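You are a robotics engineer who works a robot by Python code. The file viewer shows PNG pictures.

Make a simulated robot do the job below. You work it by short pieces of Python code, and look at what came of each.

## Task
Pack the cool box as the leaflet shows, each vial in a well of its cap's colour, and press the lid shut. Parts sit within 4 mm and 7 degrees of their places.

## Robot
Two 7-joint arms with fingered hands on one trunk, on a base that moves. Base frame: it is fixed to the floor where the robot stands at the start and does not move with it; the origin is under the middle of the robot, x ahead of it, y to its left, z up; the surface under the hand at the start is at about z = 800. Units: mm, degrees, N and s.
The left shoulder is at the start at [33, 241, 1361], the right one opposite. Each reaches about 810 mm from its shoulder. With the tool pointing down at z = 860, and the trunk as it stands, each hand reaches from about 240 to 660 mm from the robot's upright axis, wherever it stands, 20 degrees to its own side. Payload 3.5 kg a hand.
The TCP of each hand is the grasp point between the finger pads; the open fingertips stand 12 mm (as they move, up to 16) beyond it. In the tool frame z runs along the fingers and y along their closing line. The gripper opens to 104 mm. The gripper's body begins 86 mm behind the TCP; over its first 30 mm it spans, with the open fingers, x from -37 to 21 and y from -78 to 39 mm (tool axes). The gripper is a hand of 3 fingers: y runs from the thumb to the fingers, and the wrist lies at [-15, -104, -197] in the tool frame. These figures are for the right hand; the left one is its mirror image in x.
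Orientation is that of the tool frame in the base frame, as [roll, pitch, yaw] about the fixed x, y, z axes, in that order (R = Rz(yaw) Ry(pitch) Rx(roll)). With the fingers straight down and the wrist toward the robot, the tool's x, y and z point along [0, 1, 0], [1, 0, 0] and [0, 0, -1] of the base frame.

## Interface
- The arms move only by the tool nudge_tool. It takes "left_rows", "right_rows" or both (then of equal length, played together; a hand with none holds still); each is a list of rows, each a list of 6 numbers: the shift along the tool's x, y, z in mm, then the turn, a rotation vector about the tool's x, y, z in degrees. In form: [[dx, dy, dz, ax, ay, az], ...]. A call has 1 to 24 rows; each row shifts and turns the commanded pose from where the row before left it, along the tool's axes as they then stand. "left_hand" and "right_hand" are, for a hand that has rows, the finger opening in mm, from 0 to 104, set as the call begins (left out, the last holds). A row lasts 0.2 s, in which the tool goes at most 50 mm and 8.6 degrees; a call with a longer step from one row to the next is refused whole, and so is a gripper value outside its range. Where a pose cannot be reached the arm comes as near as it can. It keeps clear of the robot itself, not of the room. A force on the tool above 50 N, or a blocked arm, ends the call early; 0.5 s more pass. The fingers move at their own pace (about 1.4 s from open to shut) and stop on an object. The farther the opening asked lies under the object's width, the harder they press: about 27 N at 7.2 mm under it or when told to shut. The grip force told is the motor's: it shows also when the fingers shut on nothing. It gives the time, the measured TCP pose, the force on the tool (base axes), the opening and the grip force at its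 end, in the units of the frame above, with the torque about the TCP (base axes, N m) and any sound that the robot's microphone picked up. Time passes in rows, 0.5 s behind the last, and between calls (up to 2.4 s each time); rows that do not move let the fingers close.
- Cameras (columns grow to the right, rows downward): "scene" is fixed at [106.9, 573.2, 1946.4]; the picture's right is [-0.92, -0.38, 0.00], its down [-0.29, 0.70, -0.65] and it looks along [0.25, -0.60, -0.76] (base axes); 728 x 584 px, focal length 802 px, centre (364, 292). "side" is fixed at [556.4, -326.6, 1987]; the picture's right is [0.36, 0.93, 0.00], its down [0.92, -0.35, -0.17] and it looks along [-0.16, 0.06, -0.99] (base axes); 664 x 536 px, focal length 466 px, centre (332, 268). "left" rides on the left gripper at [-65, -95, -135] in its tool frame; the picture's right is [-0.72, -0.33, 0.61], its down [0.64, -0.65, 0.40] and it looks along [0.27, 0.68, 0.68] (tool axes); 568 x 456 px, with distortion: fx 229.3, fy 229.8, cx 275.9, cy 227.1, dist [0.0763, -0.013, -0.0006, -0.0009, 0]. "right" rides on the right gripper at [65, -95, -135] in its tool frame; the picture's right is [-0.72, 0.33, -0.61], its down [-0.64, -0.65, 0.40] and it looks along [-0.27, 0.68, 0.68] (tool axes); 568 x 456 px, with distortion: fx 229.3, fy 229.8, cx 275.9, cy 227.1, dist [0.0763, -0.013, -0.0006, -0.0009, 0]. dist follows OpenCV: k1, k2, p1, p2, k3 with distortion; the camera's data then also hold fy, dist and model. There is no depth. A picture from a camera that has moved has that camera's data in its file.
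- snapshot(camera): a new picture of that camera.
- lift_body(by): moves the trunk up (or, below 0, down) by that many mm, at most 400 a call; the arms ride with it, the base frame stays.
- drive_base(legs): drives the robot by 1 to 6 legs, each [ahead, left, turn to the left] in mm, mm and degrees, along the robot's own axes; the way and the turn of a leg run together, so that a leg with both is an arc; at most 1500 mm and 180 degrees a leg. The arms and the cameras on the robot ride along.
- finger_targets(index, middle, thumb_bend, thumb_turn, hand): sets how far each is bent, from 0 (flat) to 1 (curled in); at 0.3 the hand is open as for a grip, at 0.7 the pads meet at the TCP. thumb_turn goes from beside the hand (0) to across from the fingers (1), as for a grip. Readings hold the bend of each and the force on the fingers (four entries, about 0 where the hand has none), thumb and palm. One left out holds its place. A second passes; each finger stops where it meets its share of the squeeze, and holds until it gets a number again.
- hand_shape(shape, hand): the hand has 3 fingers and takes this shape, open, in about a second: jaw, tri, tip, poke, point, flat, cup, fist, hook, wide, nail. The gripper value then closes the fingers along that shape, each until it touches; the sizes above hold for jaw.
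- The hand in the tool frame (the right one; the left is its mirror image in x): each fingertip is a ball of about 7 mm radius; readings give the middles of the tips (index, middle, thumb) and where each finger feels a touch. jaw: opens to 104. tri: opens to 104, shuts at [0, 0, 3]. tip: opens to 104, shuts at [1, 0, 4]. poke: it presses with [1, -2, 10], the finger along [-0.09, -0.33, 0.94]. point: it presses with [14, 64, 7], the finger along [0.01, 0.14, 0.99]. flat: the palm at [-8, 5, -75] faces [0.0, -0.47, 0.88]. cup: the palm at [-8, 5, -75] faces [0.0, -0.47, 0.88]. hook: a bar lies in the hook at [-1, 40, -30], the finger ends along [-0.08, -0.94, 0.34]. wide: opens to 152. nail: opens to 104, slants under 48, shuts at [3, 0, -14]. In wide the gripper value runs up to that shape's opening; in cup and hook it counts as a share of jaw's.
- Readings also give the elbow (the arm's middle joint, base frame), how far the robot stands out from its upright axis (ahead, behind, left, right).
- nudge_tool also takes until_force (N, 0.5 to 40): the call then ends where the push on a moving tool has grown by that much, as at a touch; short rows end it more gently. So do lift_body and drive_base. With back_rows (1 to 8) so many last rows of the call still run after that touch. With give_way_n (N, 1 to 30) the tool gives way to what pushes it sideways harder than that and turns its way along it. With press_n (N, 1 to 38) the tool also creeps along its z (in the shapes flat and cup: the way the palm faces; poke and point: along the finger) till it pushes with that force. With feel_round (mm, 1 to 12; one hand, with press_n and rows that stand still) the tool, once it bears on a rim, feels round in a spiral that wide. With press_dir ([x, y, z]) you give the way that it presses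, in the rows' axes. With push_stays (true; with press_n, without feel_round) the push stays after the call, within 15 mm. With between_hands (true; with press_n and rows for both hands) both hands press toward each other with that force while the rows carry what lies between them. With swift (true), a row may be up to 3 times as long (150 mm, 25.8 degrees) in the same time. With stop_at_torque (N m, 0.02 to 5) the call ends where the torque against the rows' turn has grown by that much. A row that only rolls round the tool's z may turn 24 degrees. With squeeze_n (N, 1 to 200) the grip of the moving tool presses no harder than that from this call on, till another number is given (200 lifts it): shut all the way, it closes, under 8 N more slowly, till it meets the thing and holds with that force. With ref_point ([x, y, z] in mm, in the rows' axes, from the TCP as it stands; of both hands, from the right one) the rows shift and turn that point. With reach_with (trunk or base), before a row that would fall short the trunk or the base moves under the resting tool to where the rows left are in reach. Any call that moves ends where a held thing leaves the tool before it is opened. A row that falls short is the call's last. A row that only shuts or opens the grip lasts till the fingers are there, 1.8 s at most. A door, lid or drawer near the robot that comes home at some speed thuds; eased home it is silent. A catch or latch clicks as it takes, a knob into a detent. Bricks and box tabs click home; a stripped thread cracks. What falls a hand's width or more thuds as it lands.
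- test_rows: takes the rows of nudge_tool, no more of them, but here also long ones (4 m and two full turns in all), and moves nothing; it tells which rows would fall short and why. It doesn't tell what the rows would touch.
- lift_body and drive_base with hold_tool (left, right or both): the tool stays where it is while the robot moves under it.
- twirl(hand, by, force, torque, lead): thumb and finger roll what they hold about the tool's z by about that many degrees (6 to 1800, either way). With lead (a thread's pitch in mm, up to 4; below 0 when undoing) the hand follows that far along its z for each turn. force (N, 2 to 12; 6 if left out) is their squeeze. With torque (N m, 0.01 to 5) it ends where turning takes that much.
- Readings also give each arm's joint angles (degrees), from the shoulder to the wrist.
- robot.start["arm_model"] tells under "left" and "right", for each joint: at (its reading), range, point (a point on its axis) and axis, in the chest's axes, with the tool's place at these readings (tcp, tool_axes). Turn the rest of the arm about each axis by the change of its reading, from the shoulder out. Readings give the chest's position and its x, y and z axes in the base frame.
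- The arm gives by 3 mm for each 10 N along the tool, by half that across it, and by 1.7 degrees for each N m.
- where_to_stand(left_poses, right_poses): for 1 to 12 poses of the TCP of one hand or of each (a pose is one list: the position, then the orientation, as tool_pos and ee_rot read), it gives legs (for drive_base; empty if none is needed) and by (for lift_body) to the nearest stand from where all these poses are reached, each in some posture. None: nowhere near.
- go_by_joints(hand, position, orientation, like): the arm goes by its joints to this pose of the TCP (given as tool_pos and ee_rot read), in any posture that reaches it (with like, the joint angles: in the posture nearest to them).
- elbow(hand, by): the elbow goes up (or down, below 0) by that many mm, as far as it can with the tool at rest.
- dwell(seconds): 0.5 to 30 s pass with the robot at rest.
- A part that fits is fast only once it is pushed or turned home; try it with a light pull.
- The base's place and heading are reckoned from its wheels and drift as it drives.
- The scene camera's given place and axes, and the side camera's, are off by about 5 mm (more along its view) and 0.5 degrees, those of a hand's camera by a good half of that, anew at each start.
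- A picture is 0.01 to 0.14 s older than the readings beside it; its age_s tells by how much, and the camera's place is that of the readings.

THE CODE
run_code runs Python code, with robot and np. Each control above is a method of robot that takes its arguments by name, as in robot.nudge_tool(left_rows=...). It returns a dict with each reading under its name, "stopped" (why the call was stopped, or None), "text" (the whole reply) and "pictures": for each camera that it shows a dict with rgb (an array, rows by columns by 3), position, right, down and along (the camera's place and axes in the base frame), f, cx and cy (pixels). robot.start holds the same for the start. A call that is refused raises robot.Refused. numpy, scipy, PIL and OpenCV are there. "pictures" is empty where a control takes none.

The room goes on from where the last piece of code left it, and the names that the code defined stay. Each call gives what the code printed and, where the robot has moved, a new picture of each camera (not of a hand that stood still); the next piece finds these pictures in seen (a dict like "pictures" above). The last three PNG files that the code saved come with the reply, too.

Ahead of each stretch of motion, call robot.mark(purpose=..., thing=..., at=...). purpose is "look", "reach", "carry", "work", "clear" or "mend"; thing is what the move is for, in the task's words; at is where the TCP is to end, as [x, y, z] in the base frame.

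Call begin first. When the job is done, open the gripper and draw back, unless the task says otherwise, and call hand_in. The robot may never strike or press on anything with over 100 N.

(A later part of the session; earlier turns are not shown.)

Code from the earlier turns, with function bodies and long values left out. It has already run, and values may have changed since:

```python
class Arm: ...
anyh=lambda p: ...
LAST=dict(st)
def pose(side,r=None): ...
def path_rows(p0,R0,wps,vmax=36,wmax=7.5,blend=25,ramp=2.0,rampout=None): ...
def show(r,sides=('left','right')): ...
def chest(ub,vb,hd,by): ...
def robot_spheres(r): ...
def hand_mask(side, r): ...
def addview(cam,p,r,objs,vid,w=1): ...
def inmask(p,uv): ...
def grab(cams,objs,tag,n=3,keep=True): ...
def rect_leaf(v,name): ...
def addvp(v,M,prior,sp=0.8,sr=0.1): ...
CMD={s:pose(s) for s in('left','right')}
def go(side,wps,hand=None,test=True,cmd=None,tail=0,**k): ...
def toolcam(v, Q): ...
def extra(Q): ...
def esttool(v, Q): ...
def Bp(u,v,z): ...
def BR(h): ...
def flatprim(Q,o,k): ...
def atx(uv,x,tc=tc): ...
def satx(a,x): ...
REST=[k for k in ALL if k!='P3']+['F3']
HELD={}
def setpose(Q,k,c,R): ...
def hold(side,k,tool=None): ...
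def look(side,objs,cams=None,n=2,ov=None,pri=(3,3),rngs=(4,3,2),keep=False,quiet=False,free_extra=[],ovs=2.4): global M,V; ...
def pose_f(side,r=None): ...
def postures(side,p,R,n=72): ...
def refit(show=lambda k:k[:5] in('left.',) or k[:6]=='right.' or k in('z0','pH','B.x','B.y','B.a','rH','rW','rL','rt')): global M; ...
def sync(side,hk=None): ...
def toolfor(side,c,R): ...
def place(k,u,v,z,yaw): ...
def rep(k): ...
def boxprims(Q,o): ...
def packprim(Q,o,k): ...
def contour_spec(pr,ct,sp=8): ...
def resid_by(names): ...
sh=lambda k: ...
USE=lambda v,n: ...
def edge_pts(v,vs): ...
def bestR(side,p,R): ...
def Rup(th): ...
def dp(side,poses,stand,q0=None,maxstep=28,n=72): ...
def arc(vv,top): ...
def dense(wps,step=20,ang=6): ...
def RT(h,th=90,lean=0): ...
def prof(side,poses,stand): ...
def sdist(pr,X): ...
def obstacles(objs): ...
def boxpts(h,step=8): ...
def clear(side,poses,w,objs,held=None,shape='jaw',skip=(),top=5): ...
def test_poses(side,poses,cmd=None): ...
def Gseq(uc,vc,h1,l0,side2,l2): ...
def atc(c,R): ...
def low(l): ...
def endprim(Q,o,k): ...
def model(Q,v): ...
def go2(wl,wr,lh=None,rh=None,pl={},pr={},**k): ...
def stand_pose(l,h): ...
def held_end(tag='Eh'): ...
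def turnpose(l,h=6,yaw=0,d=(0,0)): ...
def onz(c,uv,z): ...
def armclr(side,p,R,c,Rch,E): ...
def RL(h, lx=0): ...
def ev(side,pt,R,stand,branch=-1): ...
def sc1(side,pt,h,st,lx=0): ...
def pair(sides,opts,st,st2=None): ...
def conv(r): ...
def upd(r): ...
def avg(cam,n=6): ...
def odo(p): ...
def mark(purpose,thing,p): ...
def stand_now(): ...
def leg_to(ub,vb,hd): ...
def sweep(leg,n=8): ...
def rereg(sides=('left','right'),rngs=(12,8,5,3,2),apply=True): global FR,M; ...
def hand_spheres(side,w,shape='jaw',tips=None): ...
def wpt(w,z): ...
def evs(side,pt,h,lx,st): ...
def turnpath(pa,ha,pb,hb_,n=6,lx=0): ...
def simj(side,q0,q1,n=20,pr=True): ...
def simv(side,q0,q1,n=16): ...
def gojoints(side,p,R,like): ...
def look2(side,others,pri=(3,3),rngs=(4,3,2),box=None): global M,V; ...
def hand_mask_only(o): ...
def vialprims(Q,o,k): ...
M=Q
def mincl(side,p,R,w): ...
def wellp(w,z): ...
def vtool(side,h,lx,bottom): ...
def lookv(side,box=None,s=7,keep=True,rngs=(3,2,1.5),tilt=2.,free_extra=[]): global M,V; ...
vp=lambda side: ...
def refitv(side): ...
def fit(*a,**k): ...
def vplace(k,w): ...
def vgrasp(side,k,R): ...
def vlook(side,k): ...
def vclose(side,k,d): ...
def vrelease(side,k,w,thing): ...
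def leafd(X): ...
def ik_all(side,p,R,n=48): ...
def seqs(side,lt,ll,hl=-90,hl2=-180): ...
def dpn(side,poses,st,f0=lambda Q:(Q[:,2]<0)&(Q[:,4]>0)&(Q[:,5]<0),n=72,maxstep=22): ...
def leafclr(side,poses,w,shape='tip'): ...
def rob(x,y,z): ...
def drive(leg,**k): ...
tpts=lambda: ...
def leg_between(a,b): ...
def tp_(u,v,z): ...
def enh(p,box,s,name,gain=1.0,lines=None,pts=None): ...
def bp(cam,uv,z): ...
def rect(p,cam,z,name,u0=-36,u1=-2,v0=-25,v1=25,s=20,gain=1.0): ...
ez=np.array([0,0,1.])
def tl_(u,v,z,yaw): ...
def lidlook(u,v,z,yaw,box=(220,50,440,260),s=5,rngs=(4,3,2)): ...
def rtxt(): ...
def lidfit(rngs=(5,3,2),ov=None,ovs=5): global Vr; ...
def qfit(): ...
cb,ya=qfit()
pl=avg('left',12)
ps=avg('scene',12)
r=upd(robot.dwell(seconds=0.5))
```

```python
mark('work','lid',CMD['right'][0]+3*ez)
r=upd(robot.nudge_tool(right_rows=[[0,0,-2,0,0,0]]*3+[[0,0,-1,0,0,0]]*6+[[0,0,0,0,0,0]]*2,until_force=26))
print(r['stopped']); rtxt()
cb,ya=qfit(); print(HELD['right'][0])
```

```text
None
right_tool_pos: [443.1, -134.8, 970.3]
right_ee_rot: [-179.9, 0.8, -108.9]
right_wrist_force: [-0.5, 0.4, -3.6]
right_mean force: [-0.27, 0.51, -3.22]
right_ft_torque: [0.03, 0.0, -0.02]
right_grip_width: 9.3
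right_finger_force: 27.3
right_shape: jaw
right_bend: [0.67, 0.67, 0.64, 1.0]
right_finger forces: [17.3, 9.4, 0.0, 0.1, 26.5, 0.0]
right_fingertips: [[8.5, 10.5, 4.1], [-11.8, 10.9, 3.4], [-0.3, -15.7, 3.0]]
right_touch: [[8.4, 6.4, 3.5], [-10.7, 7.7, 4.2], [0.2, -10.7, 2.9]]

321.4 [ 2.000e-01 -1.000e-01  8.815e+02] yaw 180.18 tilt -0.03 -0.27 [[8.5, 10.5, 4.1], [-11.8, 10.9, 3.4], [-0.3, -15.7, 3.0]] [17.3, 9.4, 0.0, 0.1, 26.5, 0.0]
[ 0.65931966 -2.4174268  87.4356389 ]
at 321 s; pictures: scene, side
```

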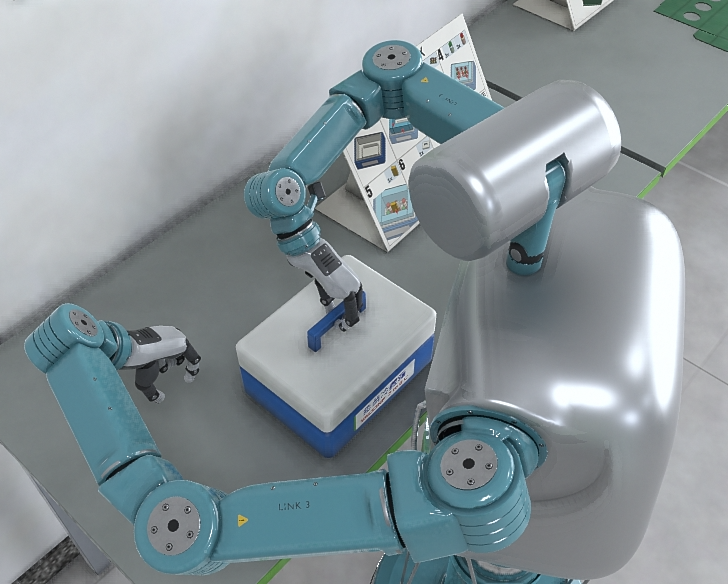

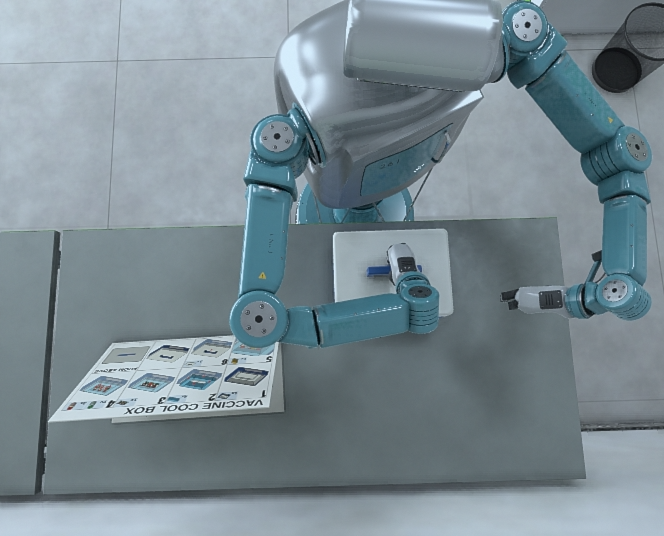

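```python
mark('work','lid',CMD['right'][0]-4*ez)
r=upd(robot.nudge_tool(right_rows=[[0,0,0,0,0,0]]*12,press_n=38))
print(r['stopped']); print(r['text'][r['text'].find('right_tool_pos'):]); print([k for k in r.keys()])
cb,ya=qfit(); print(HELD['right'][0])
```

```text
None
right_tool_pos: [442.4, -133.4, 964.4]
right_ee_rot: [-179.9, 1.1, -108.8]
right_wrist_force: [-1.5, -4.8, 35.1]
right_mean force: [-1.27, -2.52, 27.55]
right_ft_torque: [-0.06, -0.06, 0.01]
right_grip_width: 10.0
right_finger_force: 27.0
right_shape: jaw
right_bend: [0.69, 0.69, 0.63, 1.0]
right_finger forces: [20.7, 12.3, 0.0, 0.0, 32.9, 0.0]
right_fingertips: [[8.3, 10.5, 3.9], [-12.1, 9.4, 3.3], [-0.3, -15.7, 3.0]]
right_touch: [[8.0, 5.8, 3.9], [-11.7, 5.7, 2.9], [0.0, -11.9, 2.6]]
right_joint angles: [96.4, 38.4, -98.4, 111.4, 123.6, -77.5, -88.3]
right_elbow: [471.7, -423.2, 1202.7]
right joints allow a turn about the tool's z of: [90.0, -130.0]
trunk travel left (down, up): [-305.0, 449.0]
robot x, y, heading: [107.8, -51.8, 6.9]
stands out: [627.0, 240.0, 407.0, 469.0]
chest position: [149.1, -51.7, 1211.7]
chest axes: [[0.9855, 0.1184, -0.1215], [-0.1193, 0.9929, -0.0002], [0.1206, 0.0146, 0.9926]]
heard: snap
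['stopped', 'text', 'clock', 'left_tool_pos', 'left_ee_rot', 'left_wrist_force', 'left_mean force', 'left_ft_torque', 'left_grip_width', 'left_finger_force', 'left_shape', 'left_bend', 'left_finger forces', 'left_fingertips', 'left_joint angles', 'left_elbow', 'right_tool_pos', 'right_ee_rot', 'right_wrist_force', 'right_mean force', 'right_ft_torque', 'right_grip_width', 'right_finger_force', 'right_shape', 'right_bend', 'right_finger forces', 'right_fingertips', 'right_touch', 'right_joint angles', 'right_elbow', "right joints allow a turn about the tool's z of", 'trunk travel left (down, up)', 'robot x, y, heading', 'stands out', 'chest position', 'chest axes', 'heard', 'pictures']
324.0 [-1.0e-01  2.0e-01  8.8e+02] yaw 180.24 tilt 0.20 -0.03 [[8.3, 10.5, 3.9], [-12.1, 9.4, 3.3], [-0.3, -15.7, 3.0]] [20.7, 12.3, 0.0, 0.0, 32.9, 0.0]
[ 1.73177012 -3.2837538  83.60582029]
at 324 s; pictures: scene, right, side
```

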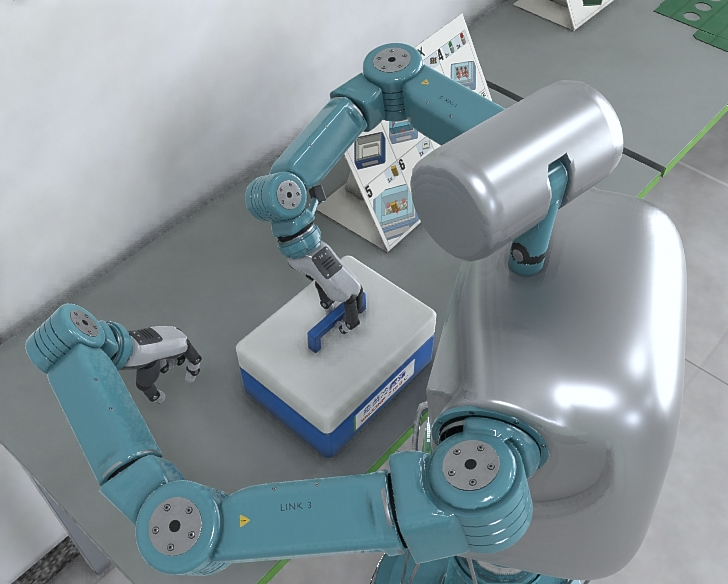

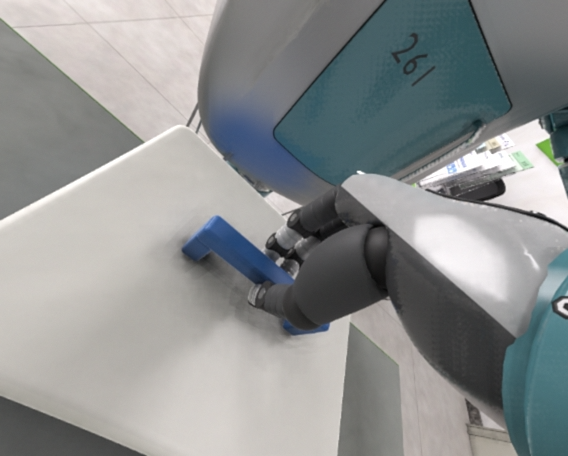

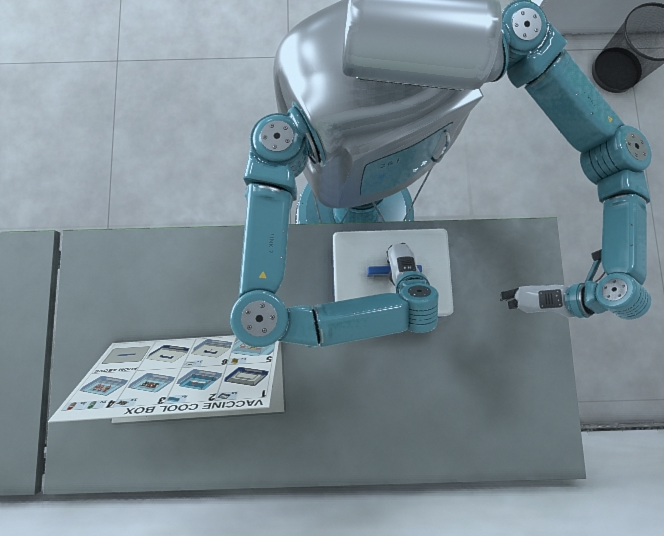

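```python
mark('work','lid',CMD['right'][0]+6*ez)
r=upd(robot.nudge_tool(right_rows=[[0,0,-4,0,0,0]]*3+[[0,0,-3,0,0,0]]+[[0,0,-2,0,0,0]]*2+[[0,0,-1,0,0,0]]+[[0,0,0,0,0,0]]*3))
print(r['stopped'],r.get('heard')); rtxt()
cb,ya=qfit(); print(HELD['right'][0])
```

```text
None None
right_tool_pos: [442.0, -133.4, 966.8]
right_ee_rot: [179.8, 0.7, -108.8]
right_wrist_force: [-2.6, 2.1, -8.6]
right_mean force: [-3.13, 2.93, -8.66]
right_ft_torque: [0.02, 0.07, -0.01]
right_grip_width: 9.0
right_finger_force: 27.1
right_shape: jaw
right_bend: [0.67, 0.67, 0.64, 1.0]
right_finger forces: [17.5, 9.8, 0.0, 0.0, 23.7, 0.0]
right_fingertips: [[8.0, 11.0, 4.1], [-11.3, 11.1, 4.1], [-0.3, -15.7, 3.0]]
right_touch: [[7.5, 7.6, 4.1], [-11.7, 6.7, 4.0], [0.8, -10.7, 3.2]]

326.1 [-1.000e-01  2.000e-01  8.801e+02] yaw 180.23 tilt 0.18 -0.10 [[8.0, 11.0, 4.1], [-11.3, 11.1, 4.1], [-0.3, -15.7, 3.0]] [17.5, 9.8, 0.0, 0.0, 23.7, 0.0]
[ 1.04141819 -3.04327765 85.81177979]
at 326 s; pictures: scene, side
```

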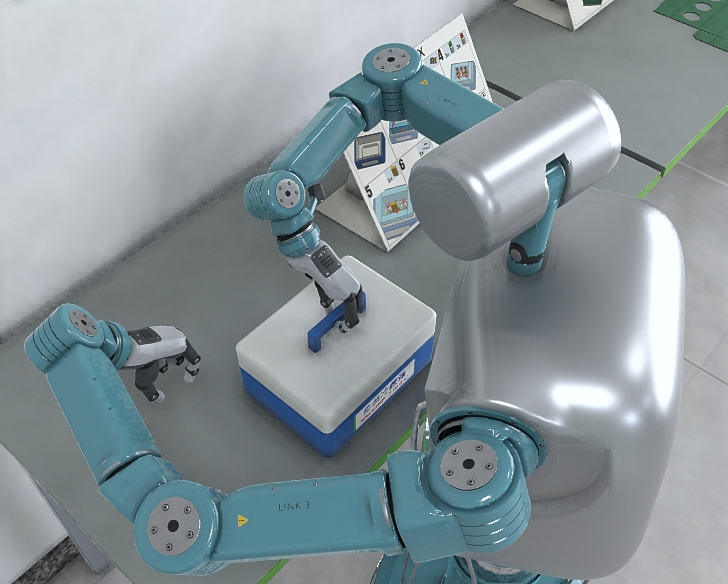

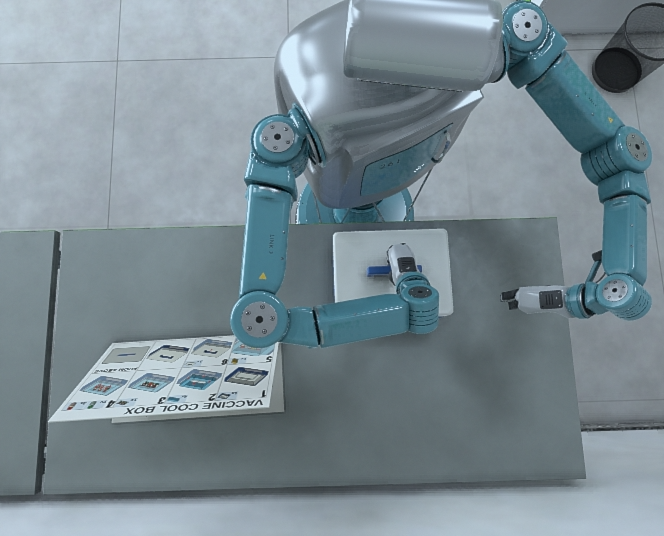

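```python
p0,R0=CMD['right']
pend=Bp(40,-100,1090)
fr=place('L',-0.1,0.2,880.1,180.2)
HL=HELD.pop('right')
if 'L' not in REST: REST.append('L')
w=[(p0+65*ez,R0),(pend,RL(160,0))]
clear('right',dense([CMD['right']]+w),60,REST,None,shape='jaw')
leafclr('right',dense([CMD['right']]+w),60,'jaw')
go('right',w,test='only',vmax=28,blend=25)
mark('clear','lid',pend)
r=upd(robot.nudge_tool(right_rows=[[0,0,2.5,0,0,0],[0,0,0,0,0,0],[0,0,0,0,0,0],[0,0,0,0,0,0]],right_hand=60))
print(r['stopped'],r.get('heard')); rtxt()
```

```text
clear: Lbar/thumb 18.5@0, Lbody/thumb 19.8@0, Lbody/index 22.0@0, Lbody/middle 22.2@0, Lbar/middle 24.2@0 of 12
leaf/wall 219 body [  65.  -95. -135.] @ 11 of 12
9 every row is in reach
right fingertips at the last pose, as now bent (base frame): [[437.0, -242.0, 1089.0], [450.0, -226.0, 1089.0], [463.0, -253.0, 1090.0]]
None None
right_tool_pos: [442.3, -135.2, 966.1]
right_ee_rot: [179.9, 0.8, -108.8]
right_wrist_force: [0.6, 0.3, -0.6]
right_mean force: [-0.66, 0.49, 0.02]
right_ft_torque: [0.02, -0.01, -0.02]
right_grip_width: 51.9
right_finger_force: 0.0
right_shape: jaw
right_bend: [0.48, 0.48, 0.51, 1.0]
right_finger forces: [0.0, 0.1, 0.0, 0.0, 0.1, 0.1]
right_fingertips: [[7.2, 34.8, 3.3], [-11.8, 34.8, 3.2], [-0.8, -36.8, 3.2]]
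at 327 s; pictures: scene, right, side
```

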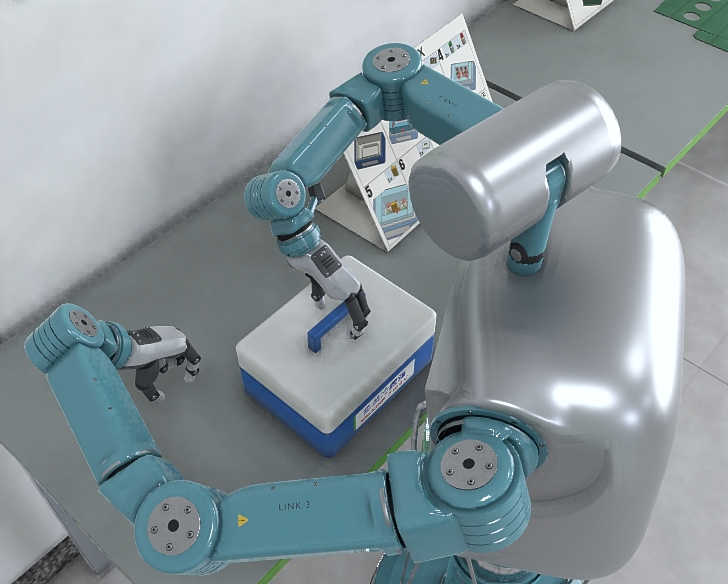

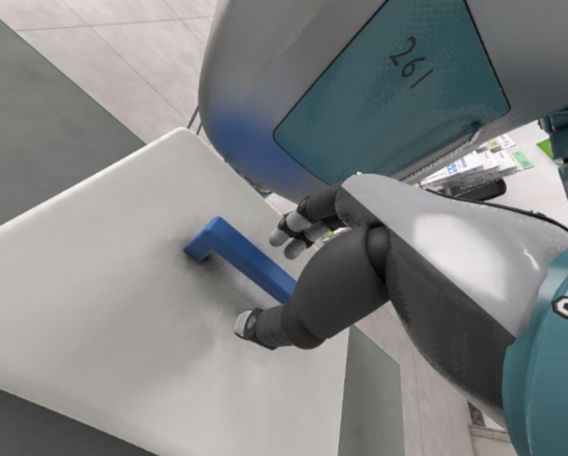

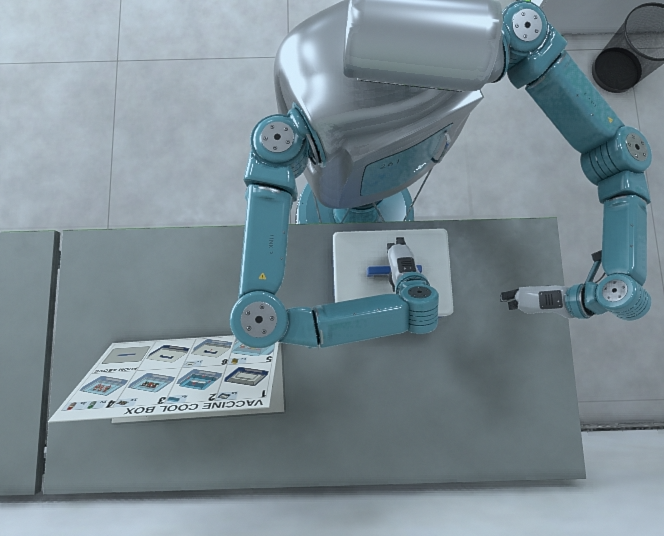

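```python
mark('clear','lid',pend)
r=go('right',w,vmax=28,blend=25,ramp=5)
print(r['stopped'],r.get('heard'))
fr=place('L',-0.1,0.2,880.1,180.2)
look('left',REST,cams=['side','scene'],free_extra=fr+['B.x','B.y','B.a'],ov=(220,50,440,260),ovs=5)
rep('L'); rep('B'); print(M['B.x'],M['B.y'],M['B.a'],M['L.x'],M['L.y'],M['L.a'])
```

```text
right pos [451.54, -243.4, 1092.2] rot [-179.9, 0.1, -129.49] F [0.8, 0.4, -0.9] T [0.04, 0.0, -0.02] w 60.1 gf 0.1
   tips [[5.8, 36.8, 4.1], [-10.7, 37.6, 4.9], [-0.2, -37.7, 2.9]] ff [0.0, 0.0, 0.1, 0.0, 0.0, 0.0] q [109.5, 63.5, -89.2, 117.1, 136.7, -90.1, -76.8]
  | right joints allow a turn about the tool's z of: [80.0, -130.0]
   err [0.3 1.  2.2] [ 0.01 -0.14 -0.29] rows 12 t 330.3
None None
[('left132', 128, 0.13), ('side132', 101, 0.14), ('scene132', 116, 0.15)]
L.x 445.88±0.18; L.y -136.80±0.22; L.z 879.73±0.29; L.a 161.01±0.09; L.rx 0.34±0.12; L.ry -0.09±0.15; B.x 446.11±30.00; B.y -136.84±30.00; B.a -19.05±30.00
tool [606.   84.2 984. ] box [ 79.  261.1 984. ] vs cmd [-0.6  1.4 -1. ] [-0.02  0.39  0.31] vs reading [0.4 0.7 1.9]
L box [-2.000e-01 -0.000e+00  8.797e+02] yaw 180.06 tilt 0.34 -0.09
B box [  0.    0.  800.1] yaw 0.00 tilt 0.00 0.00
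446.1114374524879 -136.84171020483936 -19.051992942218483 445.87936994073715 -136.80321070963464 161.00625280583168
at 330 s; pictures: scene, right, side, a.png
```

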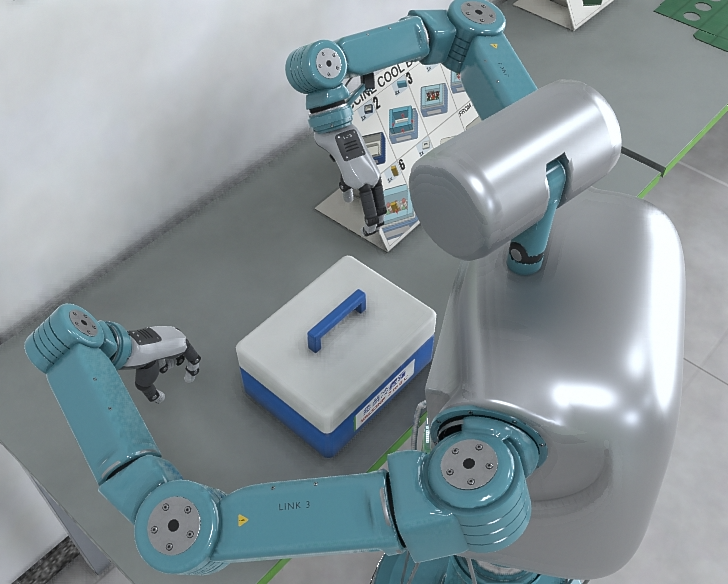

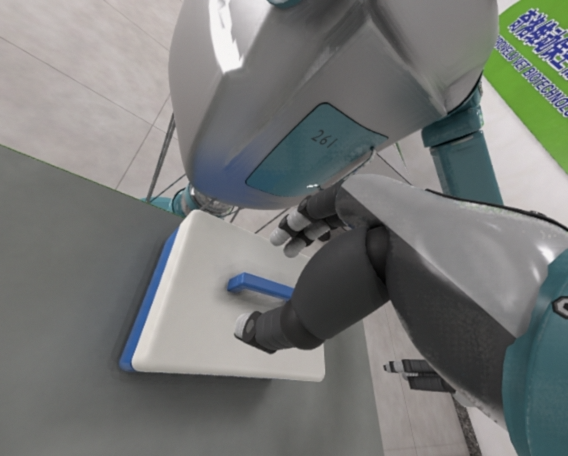

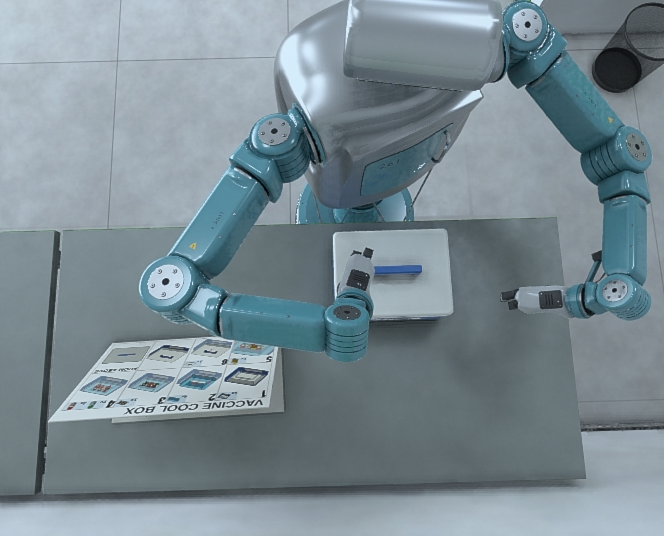

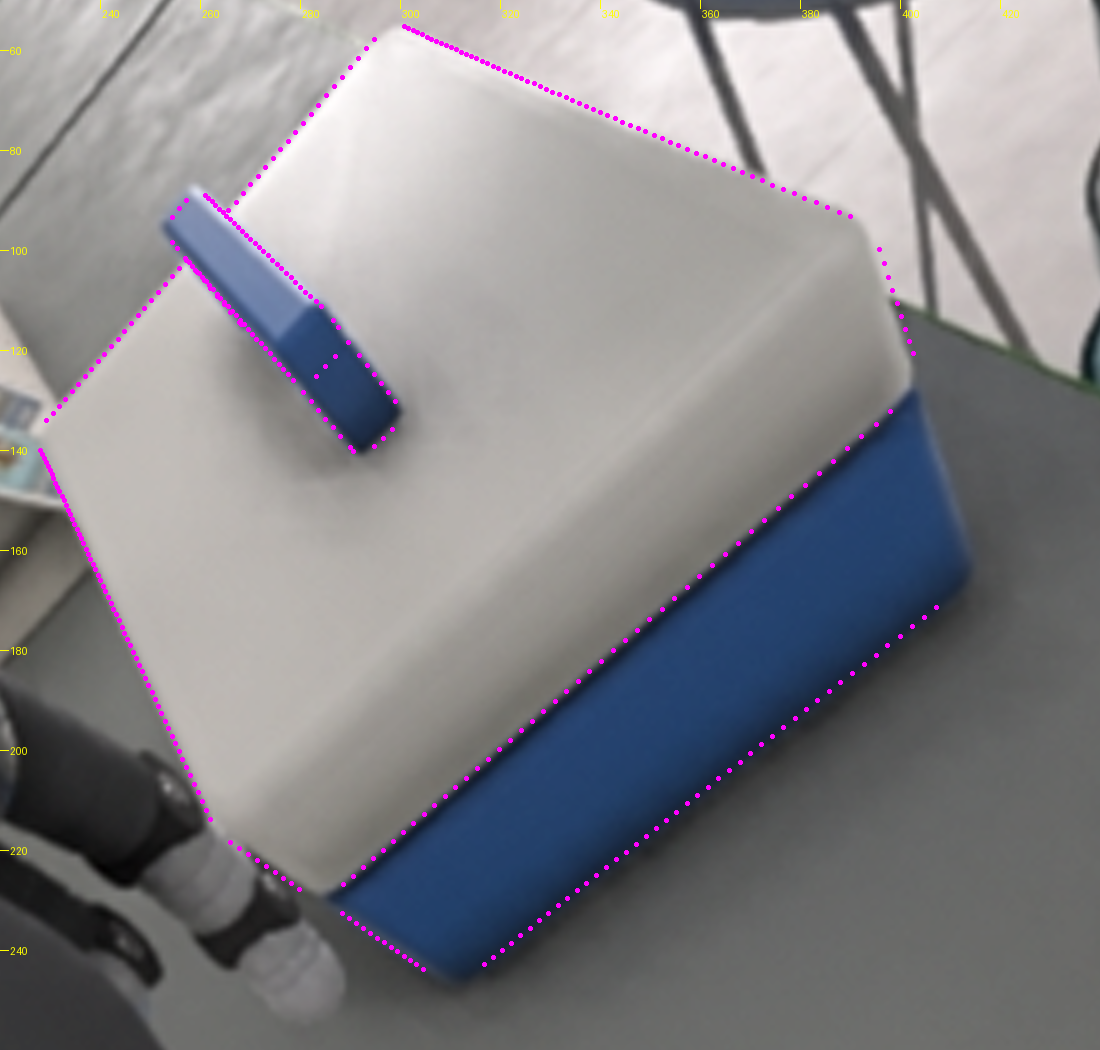

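Request:
hand_in()

```text
Handed in.
```

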